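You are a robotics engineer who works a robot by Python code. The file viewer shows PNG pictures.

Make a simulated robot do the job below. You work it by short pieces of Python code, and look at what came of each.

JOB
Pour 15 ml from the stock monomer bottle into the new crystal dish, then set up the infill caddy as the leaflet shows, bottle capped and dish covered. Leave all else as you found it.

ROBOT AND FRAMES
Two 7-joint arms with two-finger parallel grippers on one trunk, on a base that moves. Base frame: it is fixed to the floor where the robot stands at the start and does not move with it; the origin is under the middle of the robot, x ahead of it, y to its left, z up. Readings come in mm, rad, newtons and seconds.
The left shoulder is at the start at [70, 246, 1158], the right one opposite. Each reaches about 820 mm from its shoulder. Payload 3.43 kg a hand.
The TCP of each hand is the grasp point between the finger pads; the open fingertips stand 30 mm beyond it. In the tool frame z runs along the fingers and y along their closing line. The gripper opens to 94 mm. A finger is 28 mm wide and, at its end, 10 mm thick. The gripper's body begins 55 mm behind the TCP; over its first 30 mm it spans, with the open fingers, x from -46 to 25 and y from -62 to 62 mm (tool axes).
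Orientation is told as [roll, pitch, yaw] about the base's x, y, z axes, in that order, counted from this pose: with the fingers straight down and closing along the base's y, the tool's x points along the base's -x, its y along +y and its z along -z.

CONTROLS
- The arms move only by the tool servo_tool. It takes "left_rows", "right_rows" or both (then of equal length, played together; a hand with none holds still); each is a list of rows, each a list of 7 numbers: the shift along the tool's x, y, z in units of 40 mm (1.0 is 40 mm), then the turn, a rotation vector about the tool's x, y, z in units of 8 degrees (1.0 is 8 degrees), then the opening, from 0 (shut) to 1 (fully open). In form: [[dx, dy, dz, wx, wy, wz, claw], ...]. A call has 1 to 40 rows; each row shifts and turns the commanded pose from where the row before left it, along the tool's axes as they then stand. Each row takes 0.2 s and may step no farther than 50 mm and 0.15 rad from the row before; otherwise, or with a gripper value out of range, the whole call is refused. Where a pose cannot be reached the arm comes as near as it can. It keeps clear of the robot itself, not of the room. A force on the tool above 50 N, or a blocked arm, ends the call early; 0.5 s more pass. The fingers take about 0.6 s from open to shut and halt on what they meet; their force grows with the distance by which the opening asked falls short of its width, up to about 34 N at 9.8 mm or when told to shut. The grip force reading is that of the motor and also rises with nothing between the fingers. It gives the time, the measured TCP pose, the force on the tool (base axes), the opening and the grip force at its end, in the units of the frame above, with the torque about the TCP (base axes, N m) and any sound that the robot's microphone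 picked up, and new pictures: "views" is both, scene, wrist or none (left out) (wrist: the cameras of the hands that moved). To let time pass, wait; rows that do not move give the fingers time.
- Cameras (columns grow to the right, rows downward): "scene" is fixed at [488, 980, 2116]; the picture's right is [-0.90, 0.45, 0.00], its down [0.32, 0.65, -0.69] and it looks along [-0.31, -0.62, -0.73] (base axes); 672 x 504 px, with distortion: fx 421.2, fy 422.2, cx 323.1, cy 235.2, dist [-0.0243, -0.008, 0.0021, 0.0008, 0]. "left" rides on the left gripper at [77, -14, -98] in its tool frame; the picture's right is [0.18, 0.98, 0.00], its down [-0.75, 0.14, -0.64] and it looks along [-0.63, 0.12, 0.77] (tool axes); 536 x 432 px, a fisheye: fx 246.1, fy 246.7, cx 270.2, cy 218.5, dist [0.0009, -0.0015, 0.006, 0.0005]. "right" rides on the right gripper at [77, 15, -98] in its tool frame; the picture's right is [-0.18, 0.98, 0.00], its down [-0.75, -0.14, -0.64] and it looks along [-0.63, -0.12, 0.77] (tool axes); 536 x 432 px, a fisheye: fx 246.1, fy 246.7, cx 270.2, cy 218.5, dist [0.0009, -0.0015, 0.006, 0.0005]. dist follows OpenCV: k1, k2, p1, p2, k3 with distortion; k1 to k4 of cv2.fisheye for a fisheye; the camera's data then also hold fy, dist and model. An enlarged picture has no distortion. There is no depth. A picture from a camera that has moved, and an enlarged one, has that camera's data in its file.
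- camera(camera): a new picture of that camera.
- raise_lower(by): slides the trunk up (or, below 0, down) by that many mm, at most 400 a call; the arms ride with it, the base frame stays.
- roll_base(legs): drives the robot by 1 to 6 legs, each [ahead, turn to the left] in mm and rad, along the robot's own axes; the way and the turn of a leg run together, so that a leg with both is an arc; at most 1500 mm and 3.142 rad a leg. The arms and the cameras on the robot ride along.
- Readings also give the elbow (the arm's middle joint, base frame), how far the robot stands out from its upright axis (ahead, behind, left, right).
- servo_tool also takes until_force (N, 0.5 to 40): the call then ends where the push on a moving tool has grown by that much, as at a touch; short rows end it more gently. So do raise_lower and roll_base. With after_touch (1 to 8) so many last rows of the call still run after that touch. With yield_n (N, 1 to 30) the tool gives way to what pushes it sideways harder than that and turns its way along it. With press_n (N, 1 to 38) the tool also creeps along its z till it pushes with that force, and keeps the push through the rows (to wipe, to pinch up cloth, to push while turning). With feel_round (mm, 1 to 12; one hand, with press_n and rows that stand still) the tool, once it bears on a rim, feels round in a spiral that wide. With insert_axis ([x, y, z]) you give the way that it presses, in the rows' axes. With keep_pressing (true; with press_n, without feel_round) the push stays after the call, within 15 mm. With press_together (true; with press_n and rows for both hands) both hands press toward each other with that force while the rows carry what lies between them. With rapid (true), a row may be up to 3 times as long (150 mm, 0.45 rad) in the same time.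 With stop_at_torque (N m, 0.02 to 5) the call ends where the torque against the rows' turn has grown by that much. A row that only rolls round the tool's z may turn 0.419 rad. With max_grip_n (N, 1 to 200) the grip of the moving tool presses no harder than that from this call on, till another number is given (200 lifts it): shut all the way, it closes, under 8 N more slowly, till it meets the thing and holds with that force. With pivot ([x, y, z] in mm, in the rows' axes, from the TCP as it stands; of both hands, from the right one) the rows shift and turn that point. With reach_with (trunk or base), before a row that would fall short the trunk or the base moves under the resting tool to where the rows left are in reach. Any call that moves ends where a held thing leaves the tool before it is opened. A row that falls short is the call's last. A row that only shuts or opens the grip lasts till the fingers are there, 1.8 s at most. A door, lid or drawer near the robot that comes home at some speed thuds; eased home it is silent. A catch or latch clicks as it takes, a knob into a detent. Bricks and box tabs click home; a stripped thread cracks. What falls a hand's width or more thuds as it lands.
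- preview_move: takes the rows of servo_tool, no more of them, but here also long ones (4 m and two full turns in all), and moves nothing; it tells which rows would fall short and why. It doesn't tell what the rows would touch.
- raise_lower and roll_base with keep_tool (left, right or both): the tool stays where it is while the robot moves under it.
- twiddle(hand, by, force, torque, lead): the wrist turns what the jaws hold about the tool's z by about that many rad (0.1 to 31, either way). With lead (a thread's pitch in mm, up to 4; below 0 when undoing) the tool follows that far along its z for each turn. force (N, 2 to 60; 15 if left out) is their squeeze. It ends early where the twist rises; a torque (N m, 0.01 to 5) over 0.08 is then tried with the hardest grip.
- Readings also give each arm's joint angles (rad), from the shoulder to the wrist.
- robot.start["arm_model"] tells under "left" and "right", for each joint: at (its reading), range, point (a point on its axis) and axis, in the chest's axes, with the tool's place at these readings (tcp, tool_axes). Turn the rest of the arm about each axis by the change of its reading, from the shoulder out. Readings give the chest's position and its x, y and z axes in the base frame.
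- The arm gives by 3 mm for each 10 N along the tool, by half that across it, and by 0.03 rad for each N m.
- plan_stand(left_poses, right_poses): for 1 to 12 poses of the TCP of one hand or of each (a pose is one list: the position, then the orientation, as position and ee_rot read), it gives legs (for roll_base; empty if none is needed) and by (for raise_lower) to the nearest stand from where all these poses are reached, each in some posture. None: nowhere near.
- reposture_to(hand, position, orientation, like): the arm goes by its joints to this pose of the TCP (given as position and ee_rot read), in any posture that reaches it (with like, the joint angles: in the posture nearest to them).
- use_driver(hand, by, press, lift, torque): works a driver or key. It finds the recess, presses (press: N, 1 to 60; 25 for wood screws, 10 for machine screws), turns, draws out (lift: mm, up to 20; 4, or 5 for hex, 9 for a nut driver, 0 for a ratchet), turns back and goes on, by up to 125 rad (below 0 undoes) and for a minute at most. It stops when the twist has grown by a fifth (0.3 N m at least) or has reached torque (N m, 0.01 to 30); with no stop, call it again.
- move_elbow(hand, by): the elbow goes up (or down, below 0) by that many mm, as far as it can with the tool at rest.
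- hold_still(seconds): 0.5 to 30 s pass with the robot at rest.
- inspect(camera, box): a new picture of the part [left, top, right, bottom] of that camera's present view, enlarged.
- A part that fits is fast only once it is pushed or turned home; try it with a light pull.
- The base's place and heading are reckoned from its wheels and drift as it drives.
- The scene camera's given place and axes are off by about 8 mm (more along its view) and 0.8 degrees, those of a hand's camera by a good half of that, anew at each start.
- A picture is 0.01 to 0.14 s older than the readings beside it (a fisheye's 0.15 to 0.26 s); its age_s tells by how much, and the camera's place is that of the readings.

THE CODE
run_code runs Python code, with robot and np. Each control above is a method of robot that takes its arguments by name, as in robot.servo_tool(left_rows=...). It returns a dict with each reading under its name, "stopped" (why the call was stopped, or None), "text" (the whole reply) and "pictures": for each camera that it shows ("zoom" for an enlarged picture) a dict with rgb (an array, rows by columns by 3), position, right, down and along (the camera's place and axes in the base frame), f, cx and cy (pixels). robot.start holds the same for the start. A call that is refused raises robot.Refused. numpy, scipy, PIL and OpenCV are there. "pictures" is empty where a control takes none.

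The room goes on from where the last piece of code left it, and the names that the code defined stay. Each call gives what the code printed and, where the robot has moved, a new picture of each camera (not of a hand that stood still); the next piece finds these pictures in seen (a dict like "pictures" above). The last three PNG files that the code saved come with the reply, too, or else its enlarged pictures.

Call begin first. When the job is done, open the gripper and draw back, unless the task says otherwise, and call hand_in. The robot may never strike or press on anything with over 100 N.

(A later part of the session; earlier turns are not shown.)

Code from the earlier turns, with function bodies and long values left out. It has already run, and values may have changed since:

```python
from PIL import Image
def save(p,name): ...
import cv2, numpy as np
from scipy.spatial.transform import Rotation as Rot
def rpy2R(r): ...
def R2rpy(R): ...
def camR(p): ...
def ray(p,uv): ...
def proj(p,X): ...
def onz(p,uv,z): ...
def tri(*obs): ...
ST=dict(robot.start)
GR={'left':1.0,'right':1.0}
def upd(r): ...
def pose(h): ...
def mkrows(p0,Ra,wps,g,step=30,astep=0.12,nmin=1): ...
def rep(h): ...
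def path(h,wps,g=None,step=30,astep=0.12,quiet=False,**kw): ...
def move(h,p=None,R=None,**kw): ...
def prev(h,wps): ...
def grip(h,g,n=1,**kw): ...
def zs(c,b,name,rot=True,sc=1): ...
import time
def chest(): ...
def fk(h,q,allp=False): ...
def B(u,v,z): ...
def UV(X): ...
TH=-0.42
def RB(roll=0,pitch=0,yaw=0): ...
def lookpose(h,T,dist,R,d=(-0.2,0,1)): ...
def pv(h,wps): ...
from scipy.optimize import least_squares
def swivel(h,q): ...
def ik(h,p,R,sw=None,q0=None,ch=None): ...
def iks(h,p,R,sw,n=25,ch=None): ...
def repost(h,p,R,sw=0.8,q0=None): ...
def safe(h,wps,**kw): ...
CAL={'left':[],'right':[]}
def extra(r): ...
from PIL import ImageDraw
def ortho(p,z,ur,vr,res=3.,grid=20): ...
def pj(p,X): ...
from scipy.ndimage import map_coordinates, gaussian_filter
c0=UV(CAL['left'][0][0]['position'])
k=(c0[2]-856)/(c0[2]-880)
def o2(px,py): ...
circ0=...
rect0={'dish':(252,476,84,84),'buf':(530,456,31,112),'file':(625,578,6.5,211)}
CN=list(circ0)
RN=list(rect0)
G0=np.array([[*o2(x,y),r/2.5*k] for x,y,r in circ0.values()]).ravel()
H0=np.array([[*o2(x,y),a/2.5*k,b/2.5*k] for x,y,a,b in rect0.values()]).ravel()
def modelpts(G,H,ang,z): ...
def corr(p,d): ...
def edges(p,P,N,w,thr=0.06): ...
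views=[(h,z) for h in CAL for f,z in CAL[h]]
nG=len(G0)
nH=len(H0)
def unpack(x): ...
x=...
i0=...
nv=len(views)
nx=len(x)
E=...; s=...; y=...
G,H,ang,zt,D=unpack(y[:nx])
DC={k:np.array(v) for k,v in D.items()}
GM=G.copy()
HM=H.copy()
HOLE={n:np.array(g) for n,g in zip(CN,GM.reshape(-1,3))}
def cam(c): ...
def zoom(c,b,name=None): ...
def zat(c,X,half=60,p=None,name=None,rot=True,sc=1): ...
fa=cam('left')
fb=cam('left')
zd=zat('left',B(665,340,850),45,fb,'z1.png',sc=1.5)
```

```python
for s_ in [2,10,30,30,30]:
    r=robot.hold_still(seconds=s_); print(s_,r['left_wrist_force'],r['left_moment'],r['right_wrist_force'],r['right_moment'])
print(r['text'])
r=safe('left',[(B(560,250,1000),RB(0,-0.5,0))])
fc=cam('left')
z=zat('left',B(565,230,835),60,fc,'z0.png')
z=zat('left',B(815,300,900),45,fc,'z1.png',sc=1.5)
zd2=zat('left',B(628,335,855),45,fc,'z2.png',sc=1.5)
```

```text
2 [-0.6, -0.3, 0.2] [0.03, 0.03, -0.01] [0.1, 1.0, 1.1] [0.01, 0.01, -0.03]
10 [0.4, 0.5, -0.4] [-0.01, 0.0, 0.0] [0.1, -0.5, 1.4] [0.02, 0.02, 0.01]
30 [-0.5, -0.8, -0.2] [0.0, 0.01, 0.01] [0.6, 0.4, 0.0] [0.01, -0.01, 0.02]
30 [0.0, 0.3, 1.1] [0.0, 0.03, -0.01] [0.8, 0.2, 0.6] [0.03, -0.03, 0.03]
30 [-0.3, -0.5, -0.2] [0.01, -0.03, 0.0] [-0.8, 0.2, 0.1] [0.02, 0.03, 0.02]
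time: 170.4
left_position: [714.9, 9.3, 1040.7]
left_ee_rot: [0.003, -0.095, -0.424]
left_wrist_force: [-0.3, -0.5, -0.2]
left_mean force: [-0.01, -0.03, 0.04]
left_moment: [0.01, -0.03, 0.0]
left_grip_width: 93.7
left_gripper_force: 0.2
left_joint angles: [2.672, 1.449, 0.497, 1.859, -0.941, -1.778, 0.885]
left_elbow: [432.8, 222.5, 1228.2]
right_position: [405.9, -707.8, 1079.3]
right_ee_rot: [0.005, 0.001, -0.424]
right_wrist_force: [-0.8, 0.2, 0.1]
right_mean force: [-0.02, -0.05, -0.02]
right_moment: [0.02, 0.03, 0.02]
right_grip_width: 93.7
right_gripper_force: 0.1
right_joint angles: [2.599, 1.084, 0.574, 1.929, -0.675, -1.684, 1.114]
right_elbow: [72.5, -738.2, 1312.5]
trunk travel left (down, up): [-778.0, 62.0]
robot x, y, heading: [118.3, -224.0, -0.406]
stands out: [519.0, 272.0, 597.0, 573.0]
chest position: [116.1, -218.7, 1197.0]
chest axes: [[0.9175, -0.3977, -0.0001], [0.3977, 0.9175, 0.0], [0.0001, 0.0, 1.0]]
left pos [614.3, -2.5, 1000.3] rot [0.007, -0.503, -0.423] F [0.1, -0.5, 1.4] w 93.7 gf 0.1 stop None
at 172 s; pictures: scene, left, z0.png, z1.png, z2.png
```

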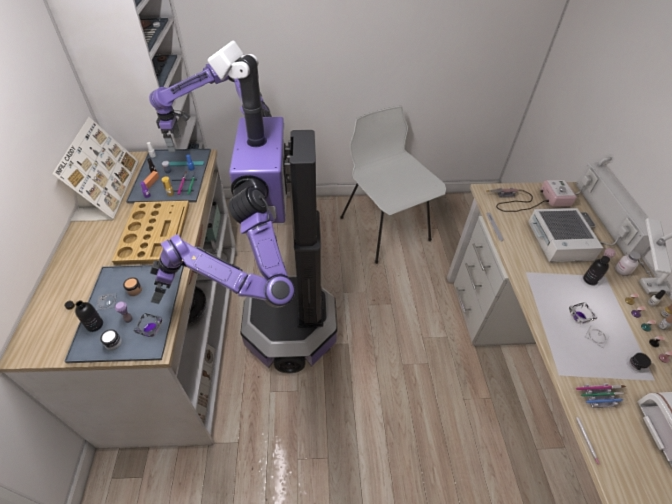

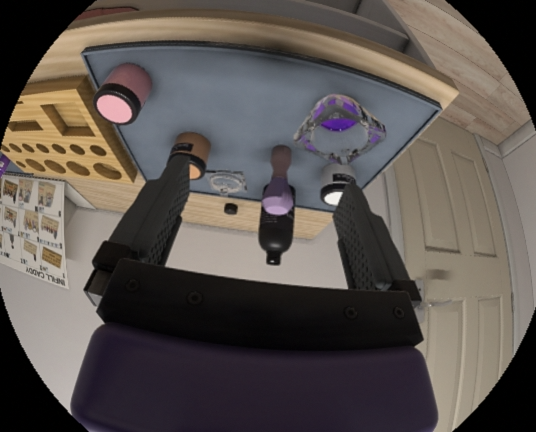

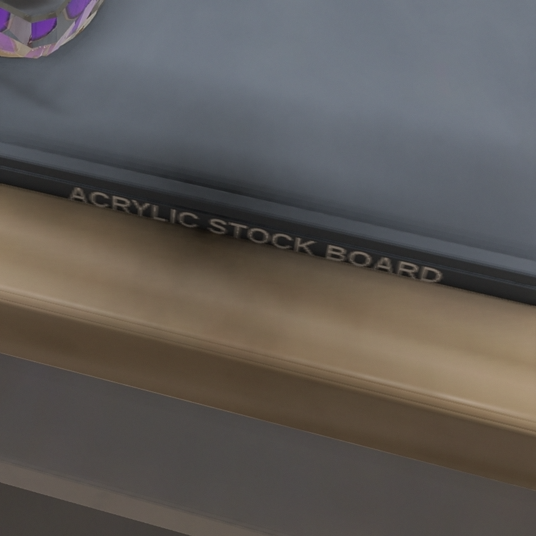

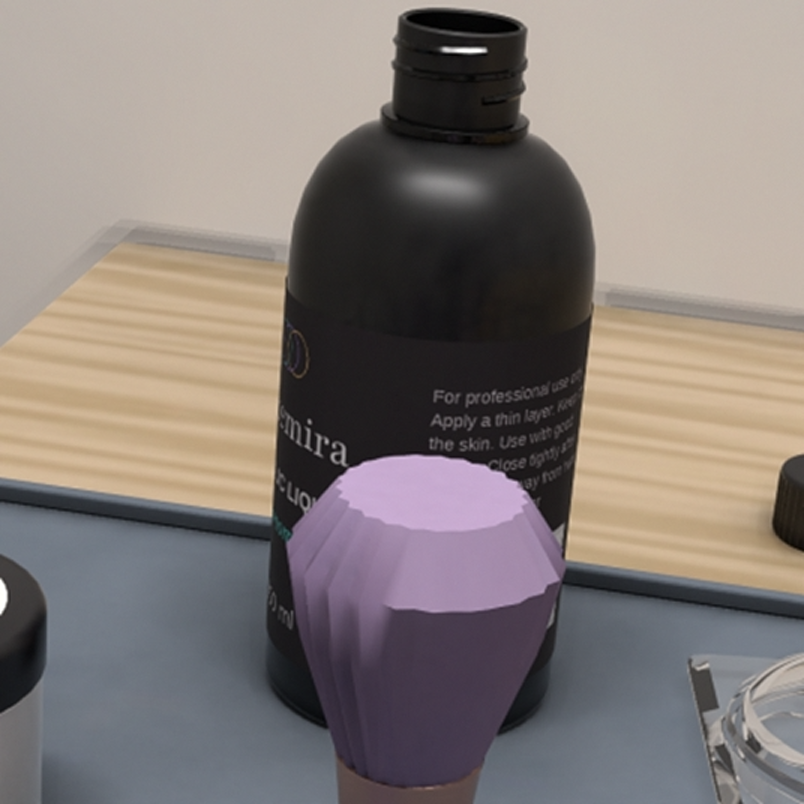

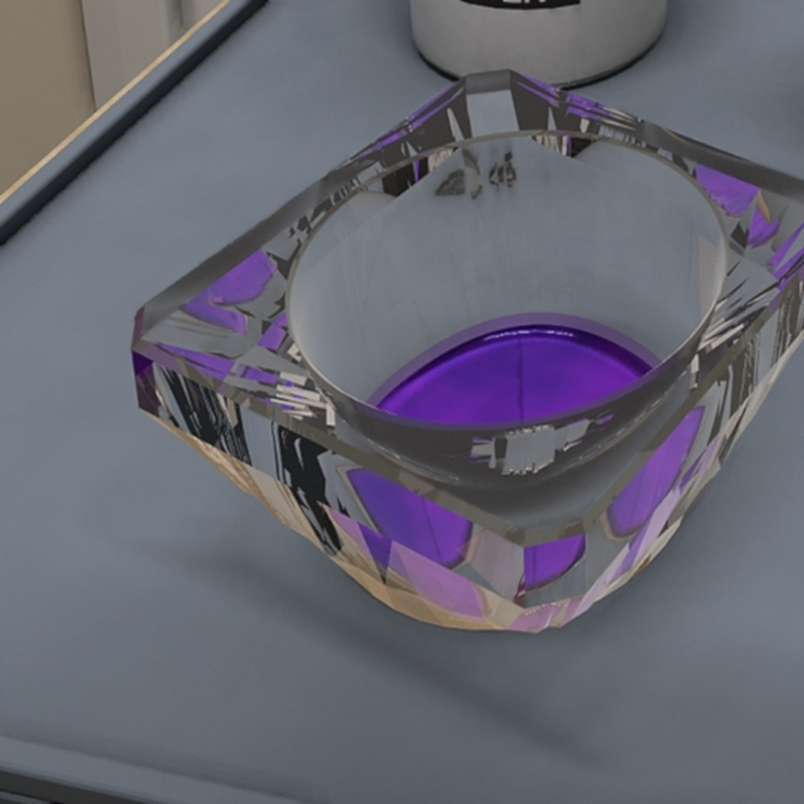

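```python
t=time.time()
m=np.array([robot.hold_still(seconds=30)['left_mean force'] for i in range(4)]); print(m,time.time()-t)
Td=B(628,335,860)
DV=[zd,zd2]
for a,dist,d in [((0,0,0),230,(0,0,1)),((-0.3,0,0),230,(-0.1,0,1)),((0.45,0,0.3),230,(-0.1,0,1))]:
    p,R=lookpose('left',Td,dist,RB(*a),d); print(UV(p))
    r=safe('left',[(p+[0,0,10],R)],quiet=True)
    if r is None: continue
    robot.hold_still(seconds=.5)
    f=cam('left'); DV.append(zat('left',Td,52,f,sc=1.5))
Image.fromarray(np.hstack([z['rgb'] for z in DV[2:4]])).save('z0.png'); save(DV[-1],'z1.png')
```

```text
[[-0.01 -0.05  0.01]
 [-0.01 -0.03  0.  ]
 [ 0.06  0.07  0.01]
 [ 0.   -0.01  0.02]] 47.602609634399414
[705. 349. 992.]
[682.114 387.046 980.877]
[692.793 308.658 983.921]
at 298 s; pictures: scene, left, z0.png, z1.png
```

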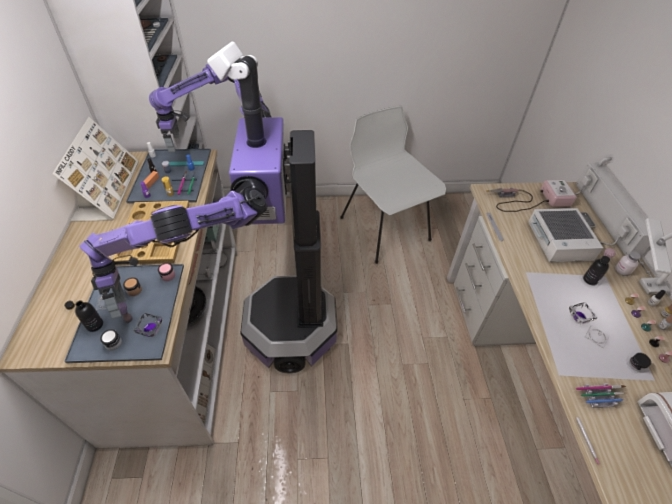

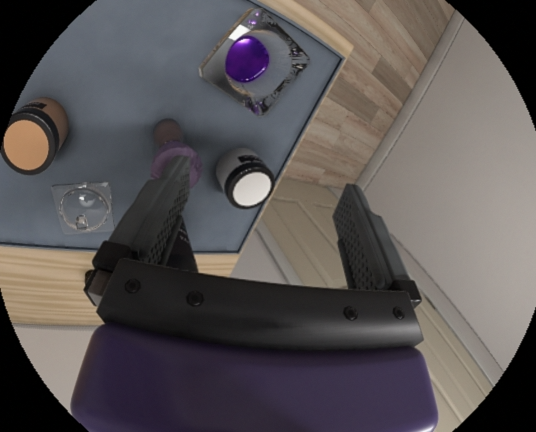

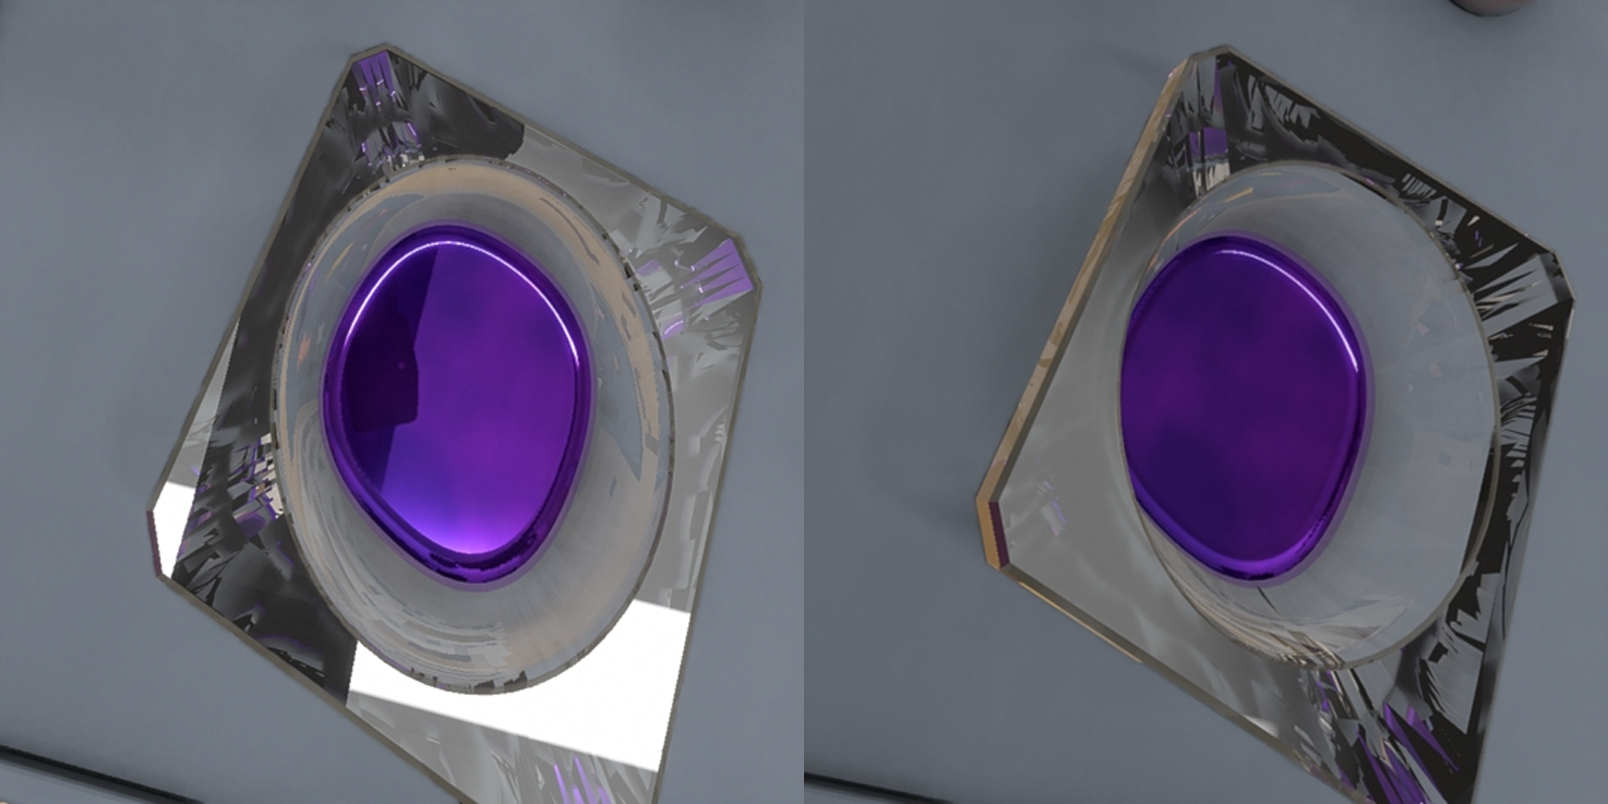

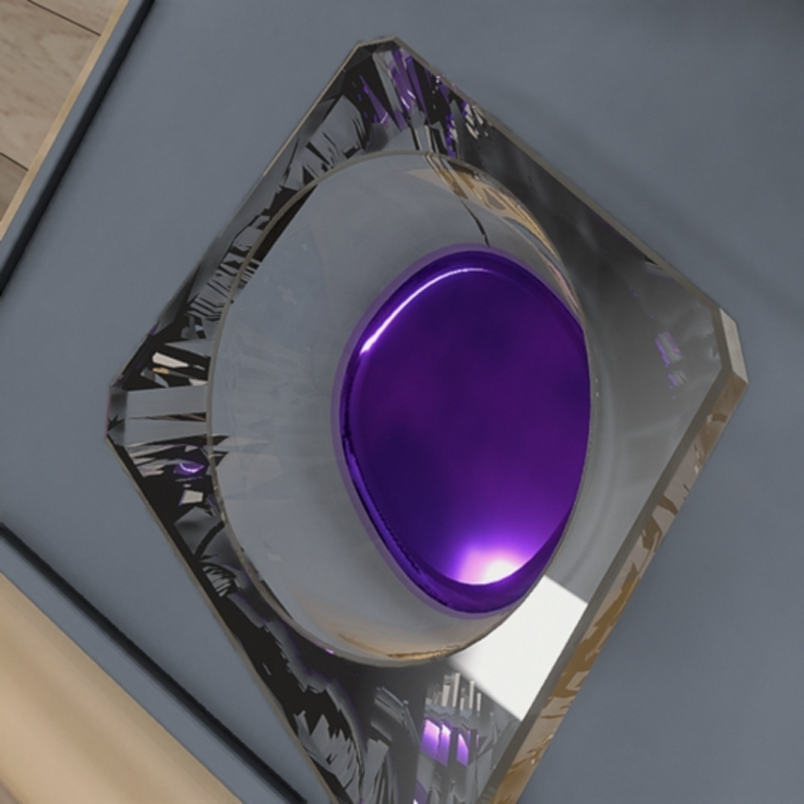

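```python
def drawc(im,p,c,r,col=(0,255,0),n=90):
    t=np.linspace(0,2*np.pi,n); X=np.array([B(c[0]+r*np.cos(a),c[1]+r*np.sin(a),c[2]) for a in t]); uv=pj(p,X)
    d=ImageDraw.Draw(im)
    for u,v in uv: d.ellipse([u-.8,v-.8,u+.8,v+.8],fill=col)
def fitc_pts(obs,c0,r0,fixz=None,fixr=None):
    # obs: list of (pic,[pixels]) on a level circle
    rays=[ray(p,uv) for p,l in obs for uv in l]
    def f(x):
        z=x[2] if fixz is None else fixz; r=x[3] if fixr is None else fixr
        return [np.linalg.norm(UV(o+d*(z-o[2])/d[2])[:2]-x[:2])-r for o,d in rays]+[1e-3*(x[2]-c0[2]),1e-3*(x[3]-r0)]
    s=least_squares(f,[*c0,r0],loss='soft_l1',f_scale=.4); x=s.x.copy()
    if fixz is not None:x[2]=fixz
    if fixr is not None:x[3]=fixr
    return x,np.abs(s.fun).mean()
a,b,c,d_,e=DV
print('corner',UV(tri((a,(389,258)),(b,(512,71)),(c,(386,43)),(d_,(422,46)),(e,(397,38)))[0]),tri((a,(389,258)),(b,(512,71)),(c,(386,43)),(d_,(422,46)),(e,(397,38)))[1])
rim=fitc_pts([(a,[(460,371),(213,650),(680,610),(300,430),(600,420)]),(b,[(545,132),(288,300),(728,245),(470,426)]),(c,[(460,158),(275,380),(673,440),(490,692)]),(d_,[(490,163),(316,390),(695,440),(505,668)]),(e,[(410,152),(209,410),(591,400),(390,663)])],(628,335,870),27)
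print('rim',rim)
pool=fitc_pts([(a,[(470,492),(292,690),(631,670)]),(b,[(545,313)]),(c,[(455,219),(319,390),(599,390),(482,591)]),(d_,[(420,231),(570,390),(455,587)]),(e,[(480,243),(333,420),(485,621)])],(628,335,845),19)
print('pool',pool)
ims=[ortho(p,rim[0][2],(575,680),(280,385),5,10) for p in (c,e)]
Image.fromarray(np.hstack(ims)).save('z0.png')
```

```text
corner [666.128 343.394 877.332] [0.2, 1.1, 0.8, 0.4, 0.8]
rim (array([622.332, 321.976, 878.692,  29.923]), np.float64(0.5041155306031306))
pool (array([622.056, 322.338, 847.494,  24.105]), np.float64(0.3481972644657816))
at 298 s; pictures: z0.png
```

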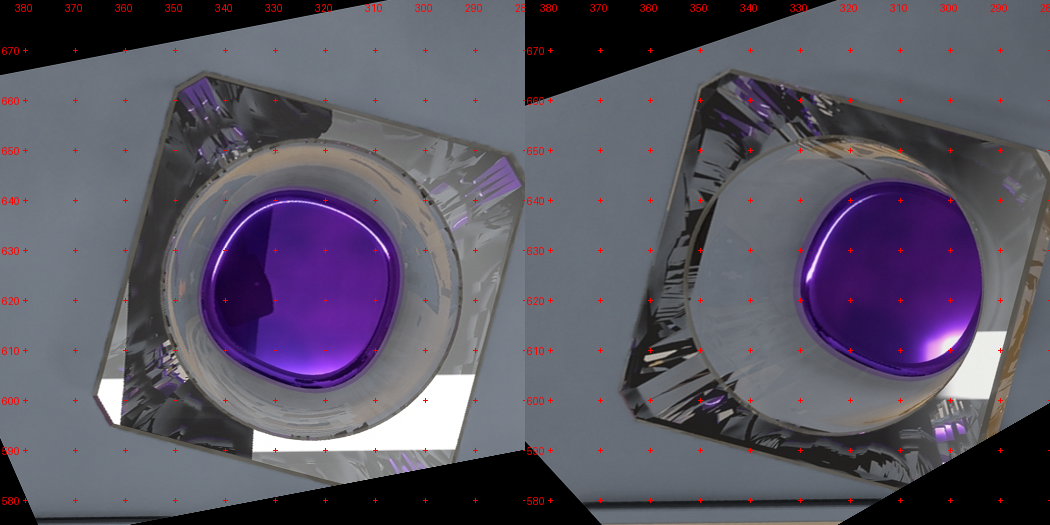

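```python
r=safe('left',[(B(720,260,1050),RB(0,0,-0.5)),(B(822,212,1040),RB(0,0,-1.5))])
robot.hold_still(seconds=.5)
fd=cam('left'); print(UV(fd['position']))
zb1=zat('left',B(827,295,965),40,fd,'z0.png',sc=1.5)
zl1=zat('left',B(815,202,845),45,fd,'z1.png',sc=1.5)
zc1=zat('left',B(935,205,840),30,fd,'z2.png',sc=1)
```

```text
left pos [836.7, -140.9, 1039.8] rot [0.0, -0.005, -1.922] F [0.0, 0.9, -0.1] w 93.7 gf 0.1 stop None
[ 803.931  292.698 1134.685]
at 303 s; pictures: scene, left, z0.png, z1.png, z2.png
```

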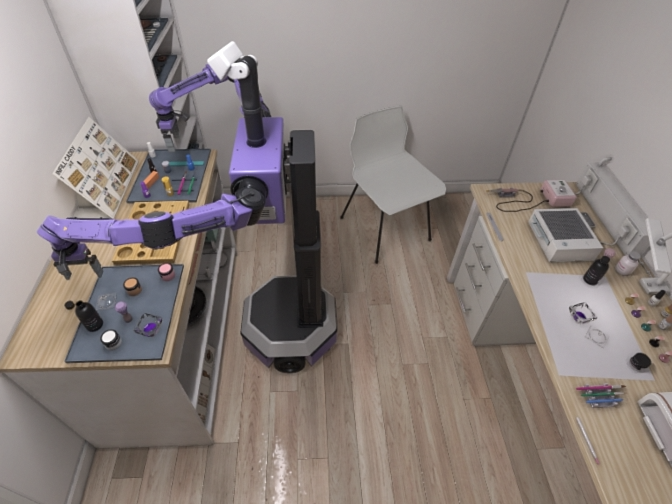

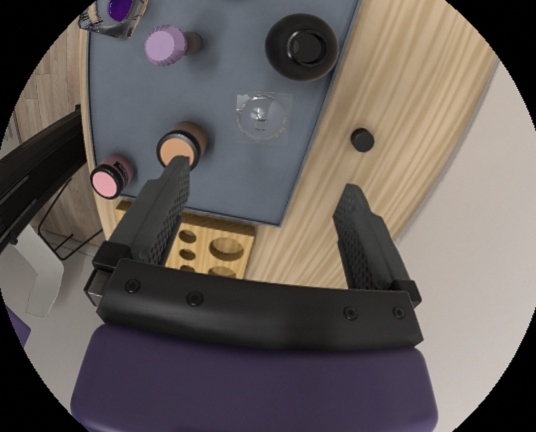

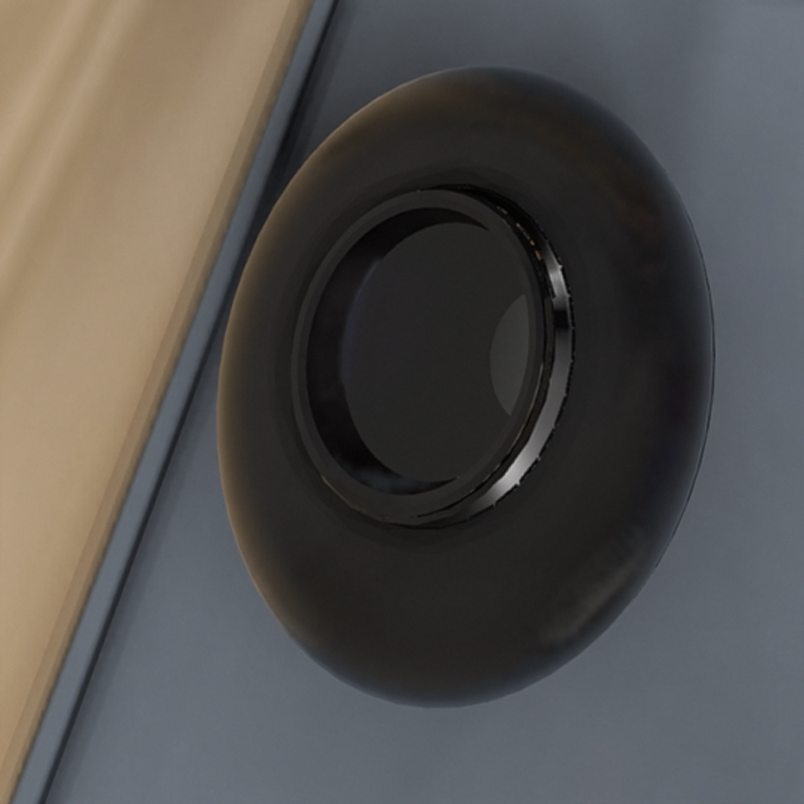

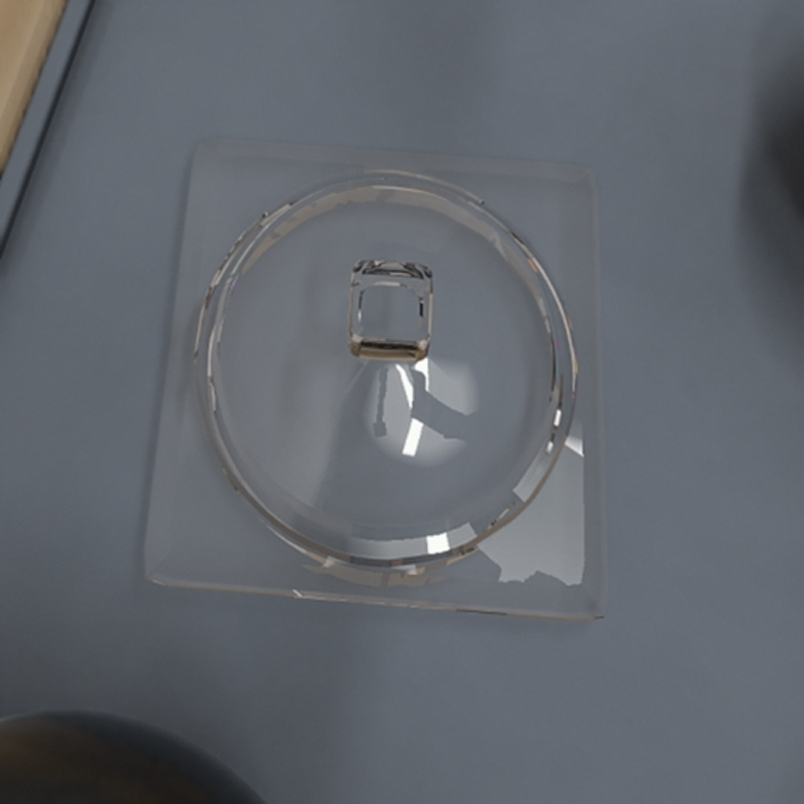

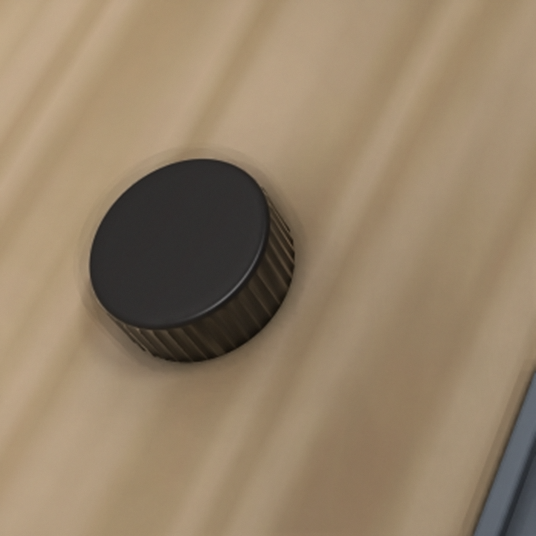

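```python
r=safe('left',[(B(760,150,1060),RB(0,-0.2,-0.5)),(B(790,150,990),RB(0,-0.55,0.8))])
robot.hold_still(seconds=.5)
fe=cam('left'); print(UV(fe['position']))
zb2=zat('left',B(827,295,905),75,fe,'z0.png',sc=1.7)
zl2=zat('left',B(815,202,845),50,fe,'z1.png',sc=1.5)
zc2=zat('left',B(940,205,840),25,fe,'z2.png',sc=1)
```

```text
left pos [782.2, -186.6, 989.9] rot [-0.004, -0.549, 0.381] F [1.1, 0.2, 0.2] w 93.7 gf 0.1 stop None
[ 717.976   55.917 1028.586]
at 308 s; pictures: scene, left, z0.png, z1.png, z2.png
```

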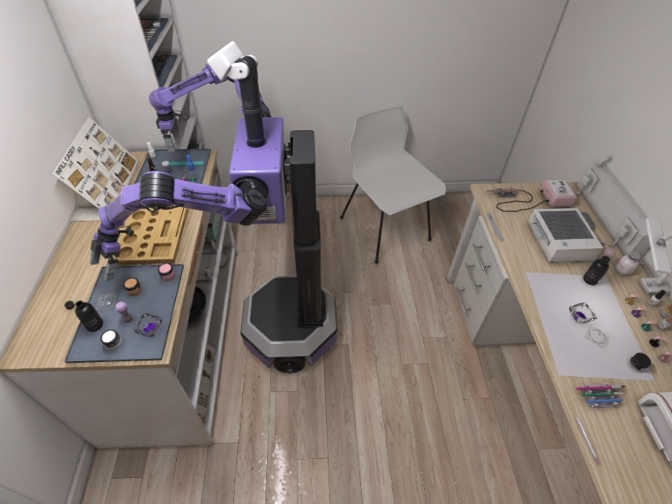

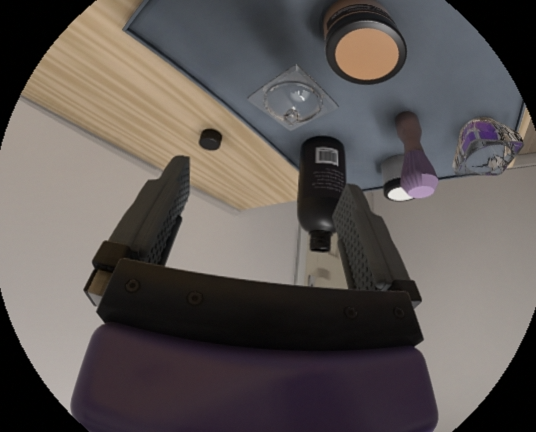

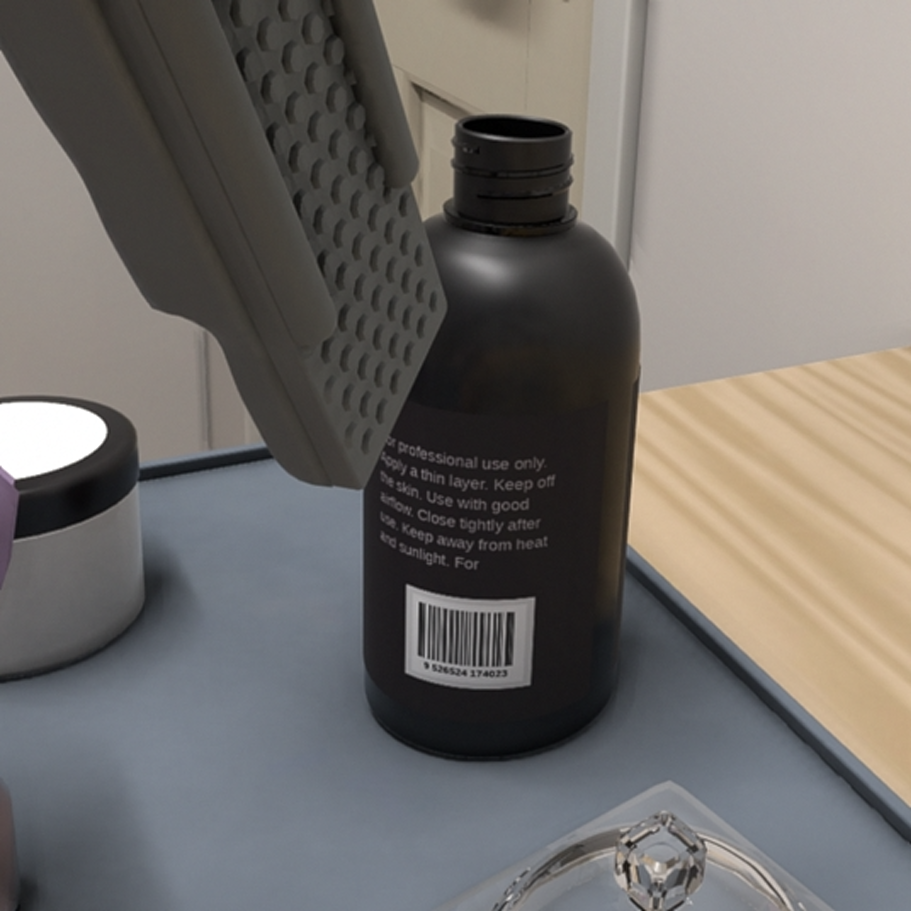

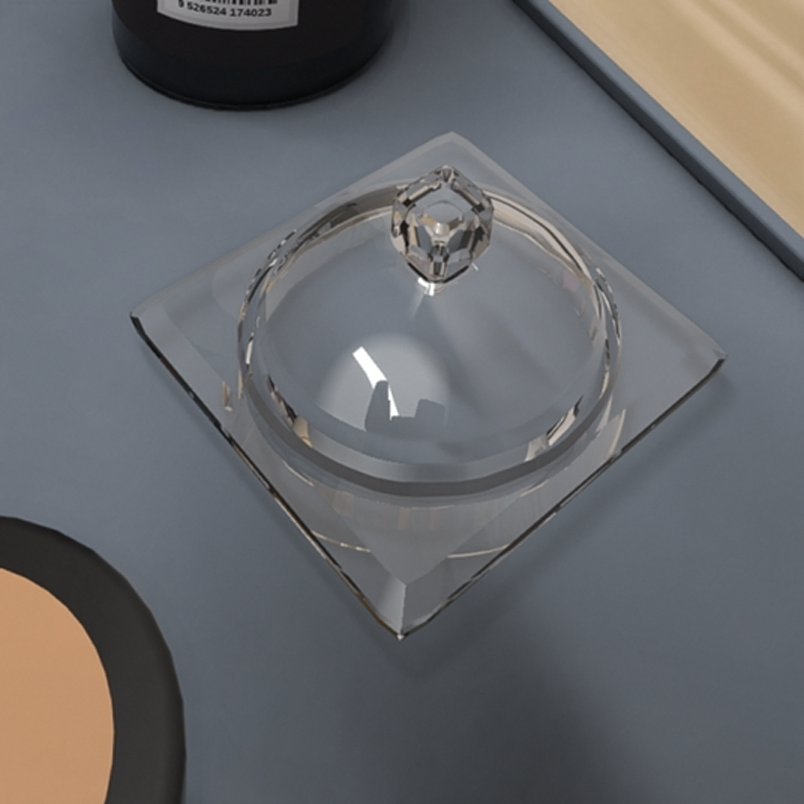

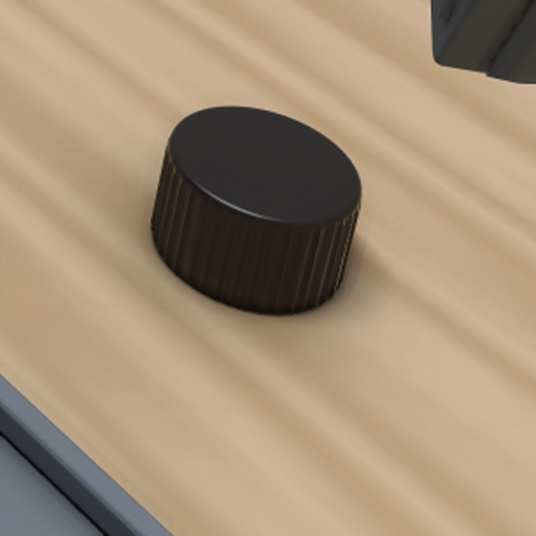

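```python
def T2(*obs):
    X,e=tri(*obs); return UV(X),e
ctr=T2((zb1,(417,350)),(zb2,(514,127))); print('mouth ctr',ctr)
print('mouth outer',fitc_pts([(zb1,[(425,190),(291,360),(544,330),(400,511)])],ctr[0],12,fixz=ctr[0][2]))
print('mouth inner',fitc_pts([(zb1,[(425,207),(306,360),(530,330),(400,494)])],ctr[0],12,fixz=ctr[0][2]))
bc=ctr[0]
def sil(p,uv,c):
    # distance of the ray from a vertical axis, and height there
    o,d=ray(p,uv); o=UV(o); d=UV(d); t=(c[:2]-o[:2])@d[:2]/(d[:2]@d[:2]); X=o+t*d
    return round(float(np.cross(np.r_[d[:2]/np.linalg.norm(d[:2]),0],np.r_[X[:2]-c[:2],0])[2]),1),round(float(X[2]),1)
for uv in [(364,660),(622,660),(632,480),(638,380),(640,320),(628,272),(605,240),(579,222),(571,200),(455,180),(573,135)]: print(uv,sil(zb2,uv,bc))
print('base',fitc_pts([(zb2,[(400,742),(480,760),(560,746),(600,718)])],[*bc[:2],838],27))
print('cap',fitc_pts([(zc1,[(200,158),(89,265),(150,329),(270,225)]),(zc2,[(230,106),(168,150),(300,226),(362,190)])],(940,205,848),13))
print('capbase',fitc_pts([(zc1,[(190,362),(294,265),(260,330)]),(zc2,[(152,235),(200,293),(280,315),(335,295)])],(940,205,835),13))
for a_,b_ in [((146,578),(727,357)),((604,616),(452,132)),((597,168),(131,317)),((200,139),(401,638))]: print('lid corner',T2((zl1,a_),(zl2,b_)))
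for a_,b_ in [((146,578),(452,132)),((604,616),(131,317)),((597,168),(401,638)),((200,139),(727,357))]: print('lid corner',T2((zl1,a_),(zl2,b_)))
print('knob',T2((zl1,(391,310)),(zl2,(442,224))))
```

```text
mouth ctr (array([827.846, 297.285, 970.876]), [0.6, 0.6])
mouth outer (array([827.393, 296.863, 970.876,  11.752]), np.float64(0.06766180313942871))
mouth inner (array([827.311, 296.99 , 970.876,  10.449]), np.float64(0.02654612401800907))
(364, 660) (28.3, 846.4)
(622, 660) (-30.6, 845.3)
(632, 480) (-29.8, 892.8)
(638, 380) (-29.4, 917.2)
(640, 320) (-28.9, 931.2)
(628, 272) (-25.6, 941.7)
(605, 240) (-20.4, 948.3)
(579, 222) (-14.7, 951.8)
(571, 200) (-12.8, 956.4)
(455, 180) (10.8, 959.3)
(573, 135) (-12.5, 970.2)
base (array([749.318, 124.369, 974.66 ,   8.305]), np.float64(0.05169543141778556))
cap (array([950.052, 211.684, 846.218,  14.746]), np.float64(0.014523022606120447))
capbase (array([950.248, 211.607, 830.008,  14.694]), np.float64(0.033805497412813704))
lid corner (array([868.34 , 217.864, 796.235]), [24.0, 24.0])
lid corner (array([800.774, 222.413, 875.078]), [24.8, 24.8])
lid corner (array([777.75 , 186.006, 886.428]), [13.6, 13.6])
lid corner (array([829.732, 175.197, 821.297]), [29.2, 29.2])
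lid corner (array([842.772, 241.078, 844.41 ]), [0.4, 0.4])
lid corner (array([777.664, 228.769, 843.848]), [0.7, 0.7])
lid corner (array([789.224, 163.3  , 845.18 ]), [0.7, 0.7])
lid corner (array([854.658, 175.567, 844.781]), [0.2, 0.2])
knob (array([816.117, 202.111, 866.379]), [0.4, 0.4])
at 308 s; pictures: none, as the robot has not moved
```

```python
FL=Rot.from_euler('z',np.pi).as_matrix()
AL=np.radians(65)
def Rside(yaw,al=AL): return RB(0,-al,yaw)@FL
BOT=np.array([827.4,297.0]); ZG=913
def Rtilt(th,yaw=np.pi/2):
    w=B(np.cos(yaw),np.sin(yaw),0); ax=np.cross([0,0,1.],w)
    return Rot.from_rotvec(ax*th).as_matrix()@Rside(yaw)
seq=[('pre',B(*BOT,ZG)-80*Rside(1.3)[:,2]+[0,0,60],Rside(1.3)),('grasp',B(*BOT,ZG),Rside(1.3)),('lift',B(*BOT,ZG+120),Rside(1.3)),('over',B(622,250,1030),Rtilt(0)),
 ('t30',B(622,260,970),Rtilt(.52)),('t60',B(622,260,930),Rtilt(1.05)),('t90',B(622,255,910),Rtilt(1.57)),('over',B(622,250,1030),Rtilt(0)),('caddy',B(807,-24,990),Rside(.5)),('caddy',B(807,-24,913),Rside(.5))]
sols=iks('left',seq[1][1],seq[1][2],0.8,14)
for q in sols:
    print('branch',q)
    for n_,p,R in seq:
        q,e=ik('left',p,R,0.8,q);print('  ',n_,q,round(e,1))
print(ST['left_joint angles'])
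```

```text
branch [ 1.655  0.484  0.694  1.138 -1.689 -1.679 -0.371]
   pre [ 1.933  0.45   0.669  1.424 -1.426 -1.932 -0.234] 0.0
   grasp [ 1.655  0.484  0.694  1.138 -1.689 -1.679 -0.371] 0.0
   lift [ 1.977  0.55   0.63   1.342 -1.545 -1.782 -0.444] 0.0
   over [ 2.295  0.669  0.453  2.077 -0.998 -2.304  0.395] 0.0
   t30 [ 2.468  0.806  0.256  2.075 -1.23  -1.562 -0.157] 0.0
   t60 [ 2.603  0.935  0.025  1.968 -1.011 -1.048 -0.793] 0.0
   t90 [ 2.545  1.067 -0.053  1.748 -0.329 -1.008 -1.526] 0.0
   over [ 2.295  0.668  0.453  2.077 -0.998 -2.303  0.394] 0.0
   caddy [ 1.95   0.164  0.769  1.693 -1.832 -1.653 -0.355] 0.0
   caddy [ 1.769  0.093  0.708  1.561 -1.936 -1.626 -0.272] 0.0
branch [1.655 0.484 0.694 1.139 0.435 1.679 1.754]
   pre [1.934 0.45  0.669 1.424 0.463 1.932 1.655] 0.0
   grasp [1.655 0.484 0.694 1.139 0.435 1.679 1.754] 0.0
   lift [1.977 0.55  0.63  1.342 0.488 1.782 1.589] 0.0
   over [2.295 0.669 0.453 2.078 0.457 2.304 1.85 ] 0.0
   t30 [2.469 0.806 0.256 2.075 0.992 1.562 2.064] 0.0
   t60 [2.603 0.935 0.025 1.969 1.568 1.048 1.786] 0.0
   t90 [ 2.545  1.067 -0.053  1.749  2.274  1.008  1.078] 0.0
   over [2.295 0.668 0.453 2.078 0.458 2.303 1.85 ] 0.0
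   caddy [1.951 0.164 0.77  1.693 0.314 1.653 1.791] 0.0
   caddy [1.769 0.094 0.708 1.562 0.232 1.626 1.896] 0.0
[2.302, 0.386, 0.38, 1.684, -1.229, -0.99, 2.098]
at 308 s; pictures: none, as the robot has not moved
```

```python
r=safe('left',[(B(760,130,1090),pose('left')[1])])
r=repost('left',B(770,170,1070),Rside(1.3),0.8,[1.933,0.45,0.669,1.424,-1.426,-1.932,-0.234])
Rg=Rside(1.3); pg=B(*BOT,ZG)
r=safe('left',[(pg-75*Rg[:,2]+[0,0,10],Rg)])
print(pv('left',[(pg,Rg)]))
```

```text
left pos [746.7, -190.7, 1089.6] rot [-0.002, -0.547, 0.38] F [-0.2, 0.0, -0.6] w 93.7 gf 0.0 stop None
ik [ 2.114  0.416  0.705  1.631 -1.174 -2.154 -0.067] 3.4229387871706484e-08 0.7999999798650653
left pos [771.5, -159.6, 1069.3] rot [-0.001, 1.136, -2.265] F [-0.1, 0.2, 0.2] w 93.7 gf 0.1 stop None
[2.166, 0.354, 0.618, 1.63, -1.159, -2.051, -0.106] [ 502.115  180.314 1332.3  ]
left pos [834.7, -118.5, 955.4] rot [0.0, 1.135, -2.26] F [0.9, 0.5, 0.2] w 93.7 gf 0.1 stop None
every row is in reach
at 314 s; pictures: scene, left
```

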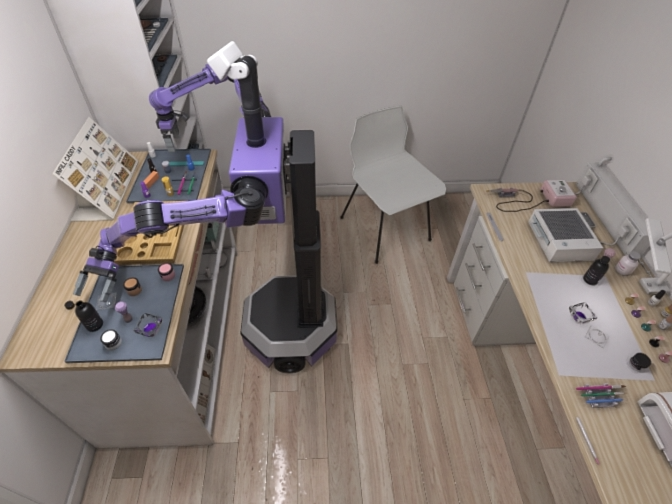

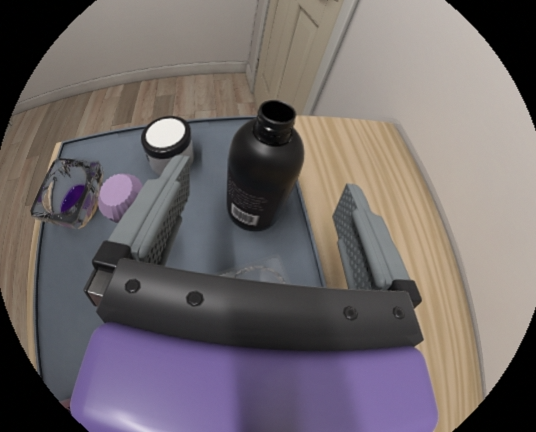

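```python
f=cam('left'); p,R=pose('left')
z=zat('left',B(*BOT,925),100,f,rot=False,sc=1.6)
im=Image.fromarray(z['rgb']); drawc(im,z,(*BOT,971),11.75); drawc(im,z,(*BOT,838),29.3); drawc(im,z,(*BOT,928),29.3)
d=ImageDraw.Draw(im)
for sy in(-1,1):
    for sx in (-14,0,14):
        for zz in (0,30):
            u,v=pj(z,p+R@[sx,sy*46.9,zz])[0]; d.ellipse([u-2,v-2,u+2,v+2],fill=(255,0,0))
im.save('z0.png')
def weigh(h,n,s=30):
    m=np.array([robot.hold_still(seconds=s)[h+'_mean force'] for i in range(n)]); print('weigh',m[:,2],'mean',m.mean(0).round(3)); return m[:,2]
w0=weigh('left',2)
```

```text
weigh [-0.02  0.04] mean [0.035 0.04  0.01 ]
at 374 s; pictures: scene, z0.png
```

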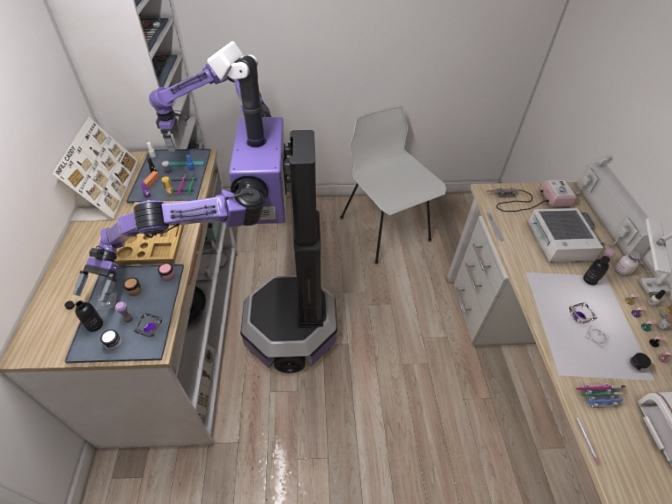

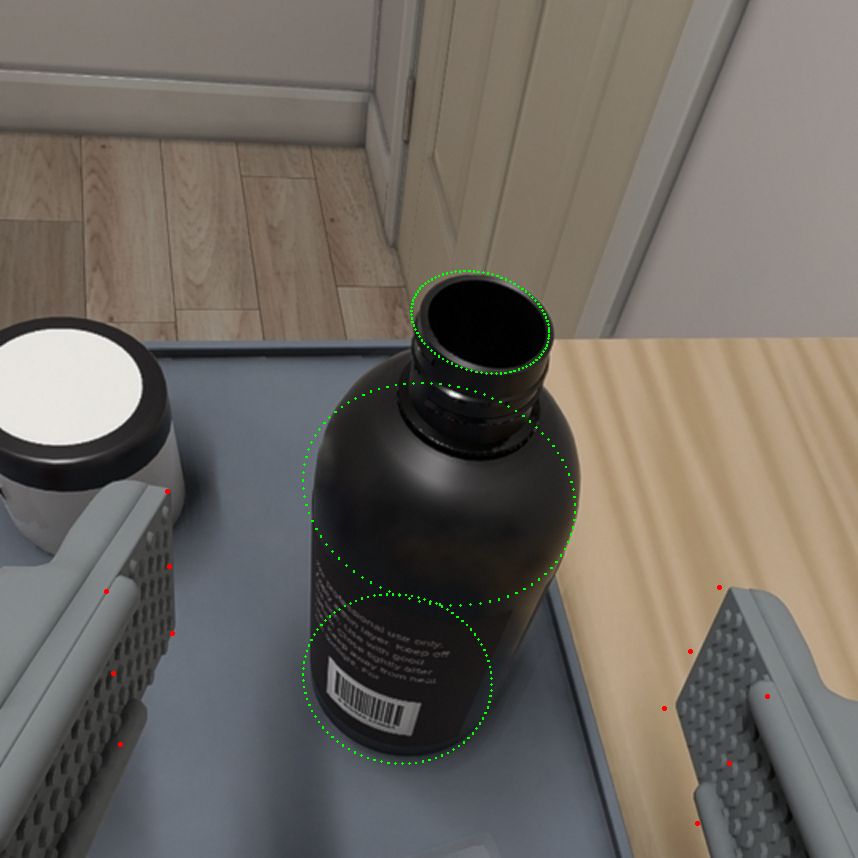

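```python
pg=B(827.8,297.0,ZG)
r=path('left',[(pg-50*Rg[:,2],Rg),(pg,Rg)],step=8,until_force=5)
if not r['stopped']:
    r=move('left',pg,Rg)
    r=grip('left',0.0,max_grip_n=20)
    r=grip('left',0.0,3)
    PG0=pose('left')
```

```text
left pos [875.9, -66.7, 912.5] rot [0.004, 1.133, -2.258] F [0.6, 0.5, 0.1] w 93.7 gf 0.2 stop None
left pos [875.7, -64.7, 912.8] rot [0.004, 1.133, -2.258] F [-0.8, 0.4, 0.1] w 93.7 gf 0.0 stop None
left pos [876.9, -65.9, 914.6] rot [0.004, 1.133, -2.257] F [-0.3, -0.3, 0.7] w 60.1 gf 21.0 stop None
left pos [876.9, -65.9, 914.6] rot [0.006, 1.134, -2.257] F [-0.2, -0.6, -0.6] w 60.1 gf 20.7 stop None
at 380 s; pictures: scene, left
```

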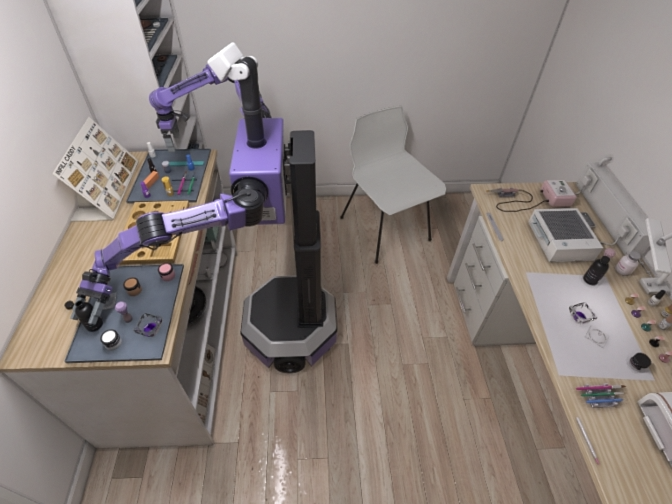

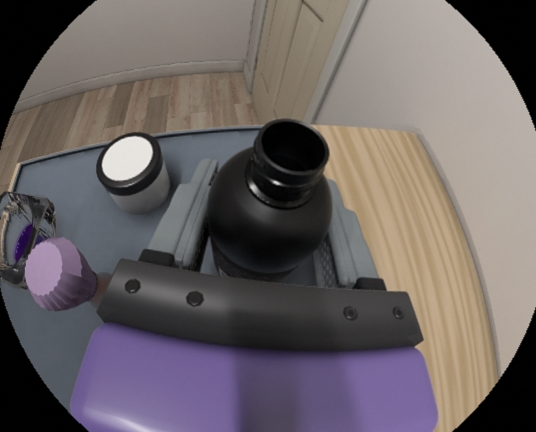

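```python
EST={}
def pose_m(h): return np.array(ST[h+'_position'],float), rpy2R(ST[h+'_ee_rot'])
def pose(h):
    pm,Rm=pose_m(h)
    if h in EST:
        p,R=EST[h]
        if np.linalg.norm(p-pm)<3 and Rot.from_matrix(R.T@Rm).magnitude()<0.015: return p.copy(),R.copy()
    return pm,Rm
def fuse(h,p,R,g):
    pm,Rm=pose_m(h); dr=Rot.from_matrix(R.T@Rm).as_rotvec()
    if np.linalg.norm(p-pm)>3 or np.linalg.norm(dr)>0.015: g=1
    EST[h]=(p+g*(pm-p),R@Rot.from_rotvec(g*dr).as_matrix())
def rep(h):
    p,R=pose(h)
    print(h,'UV',UV(p).round(1),'meas',UV(ST[h+'_position']).round(1),'F',ST[h+'_wrist_force'],'w',ST[h+'_grip_width'],'gf',ST[h+'_gripper_force'],'stop',ST.get('stopped'))
def path(h,wps,g=None,step=30,astep=0.12,quiet=False,gain=None,**kw):
    if g is not None: GR[h]=g
    p,R=pose(h)
    rows=mkrows(p,R,wps,GR[h],step,astep)
    for i in range(0,len(rows),40):
        r=upd(robot.servo_tool(**{h+'_rows':rows[i:i+40]},**kw))
        extra(r)
        if r['stopped']: break
    p1,R1=np.array(wps[-1][0],float),wps[-1][1]
    if gain is None: gain=.35 if np.linalg.norm(p1-p)<80 else .55
    fuse(h,p1,R1,1 if r['stopped'] else gain)
    if not quiet: rep(h)
    return r
def grip(h,g,n=1,**kw):
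    GR[h]=g; p,R=pose(h)
    r=upd(robot.servo_tool(**{h+'_rows':[[0,0,0,0,0,0,g]]*n},**kw)); extra(r); fuse(h,p,R,.3); rep(h); return r
EST['left']=(pg+[0.3,-0.3,0.5],Rg)
PW=B(640,215,1030)
print(pv('left',[(pg+[0,0,125],Rg),(PW,Rtilt(0))]))
r=path('left',[(pg+[0,0,20],Rg)],step=6)
r=safe('left',[(pg+[0,0,125],Rg),(PW,Rtilt(0))],step=18,astep=.06)
robot.hold_still(seconds=3)
w1=weigh('left',12)
f=cam('left'); zm=zat('left',pose('left')[0]+[0,0,57],55,f,'z0.png',rot=False,sc=1.5)
```

```text
every row is in reach
left UV [827.3 296.6 932.8] meas [826.4 295.9 932.4] F [0.4, -0.4, -1.3] w 60.1 gf 20.3 stop None
left UV [ 640.   215.  1030.4] meas [ 640.1  215.  1030.8] F [-0.3, 0.3, -1.8] w 60.1 gf 20.7 stop None
weigh [-1.37 -1.34 -1.35 -1.34 -1.26 -1.34 -1.29 -1.38 -1.35 -1.32 -1.31 -1.35] mean [-0.    -0.007 -1.333]
at 749 s; pictures: scene, left, z0.png
```

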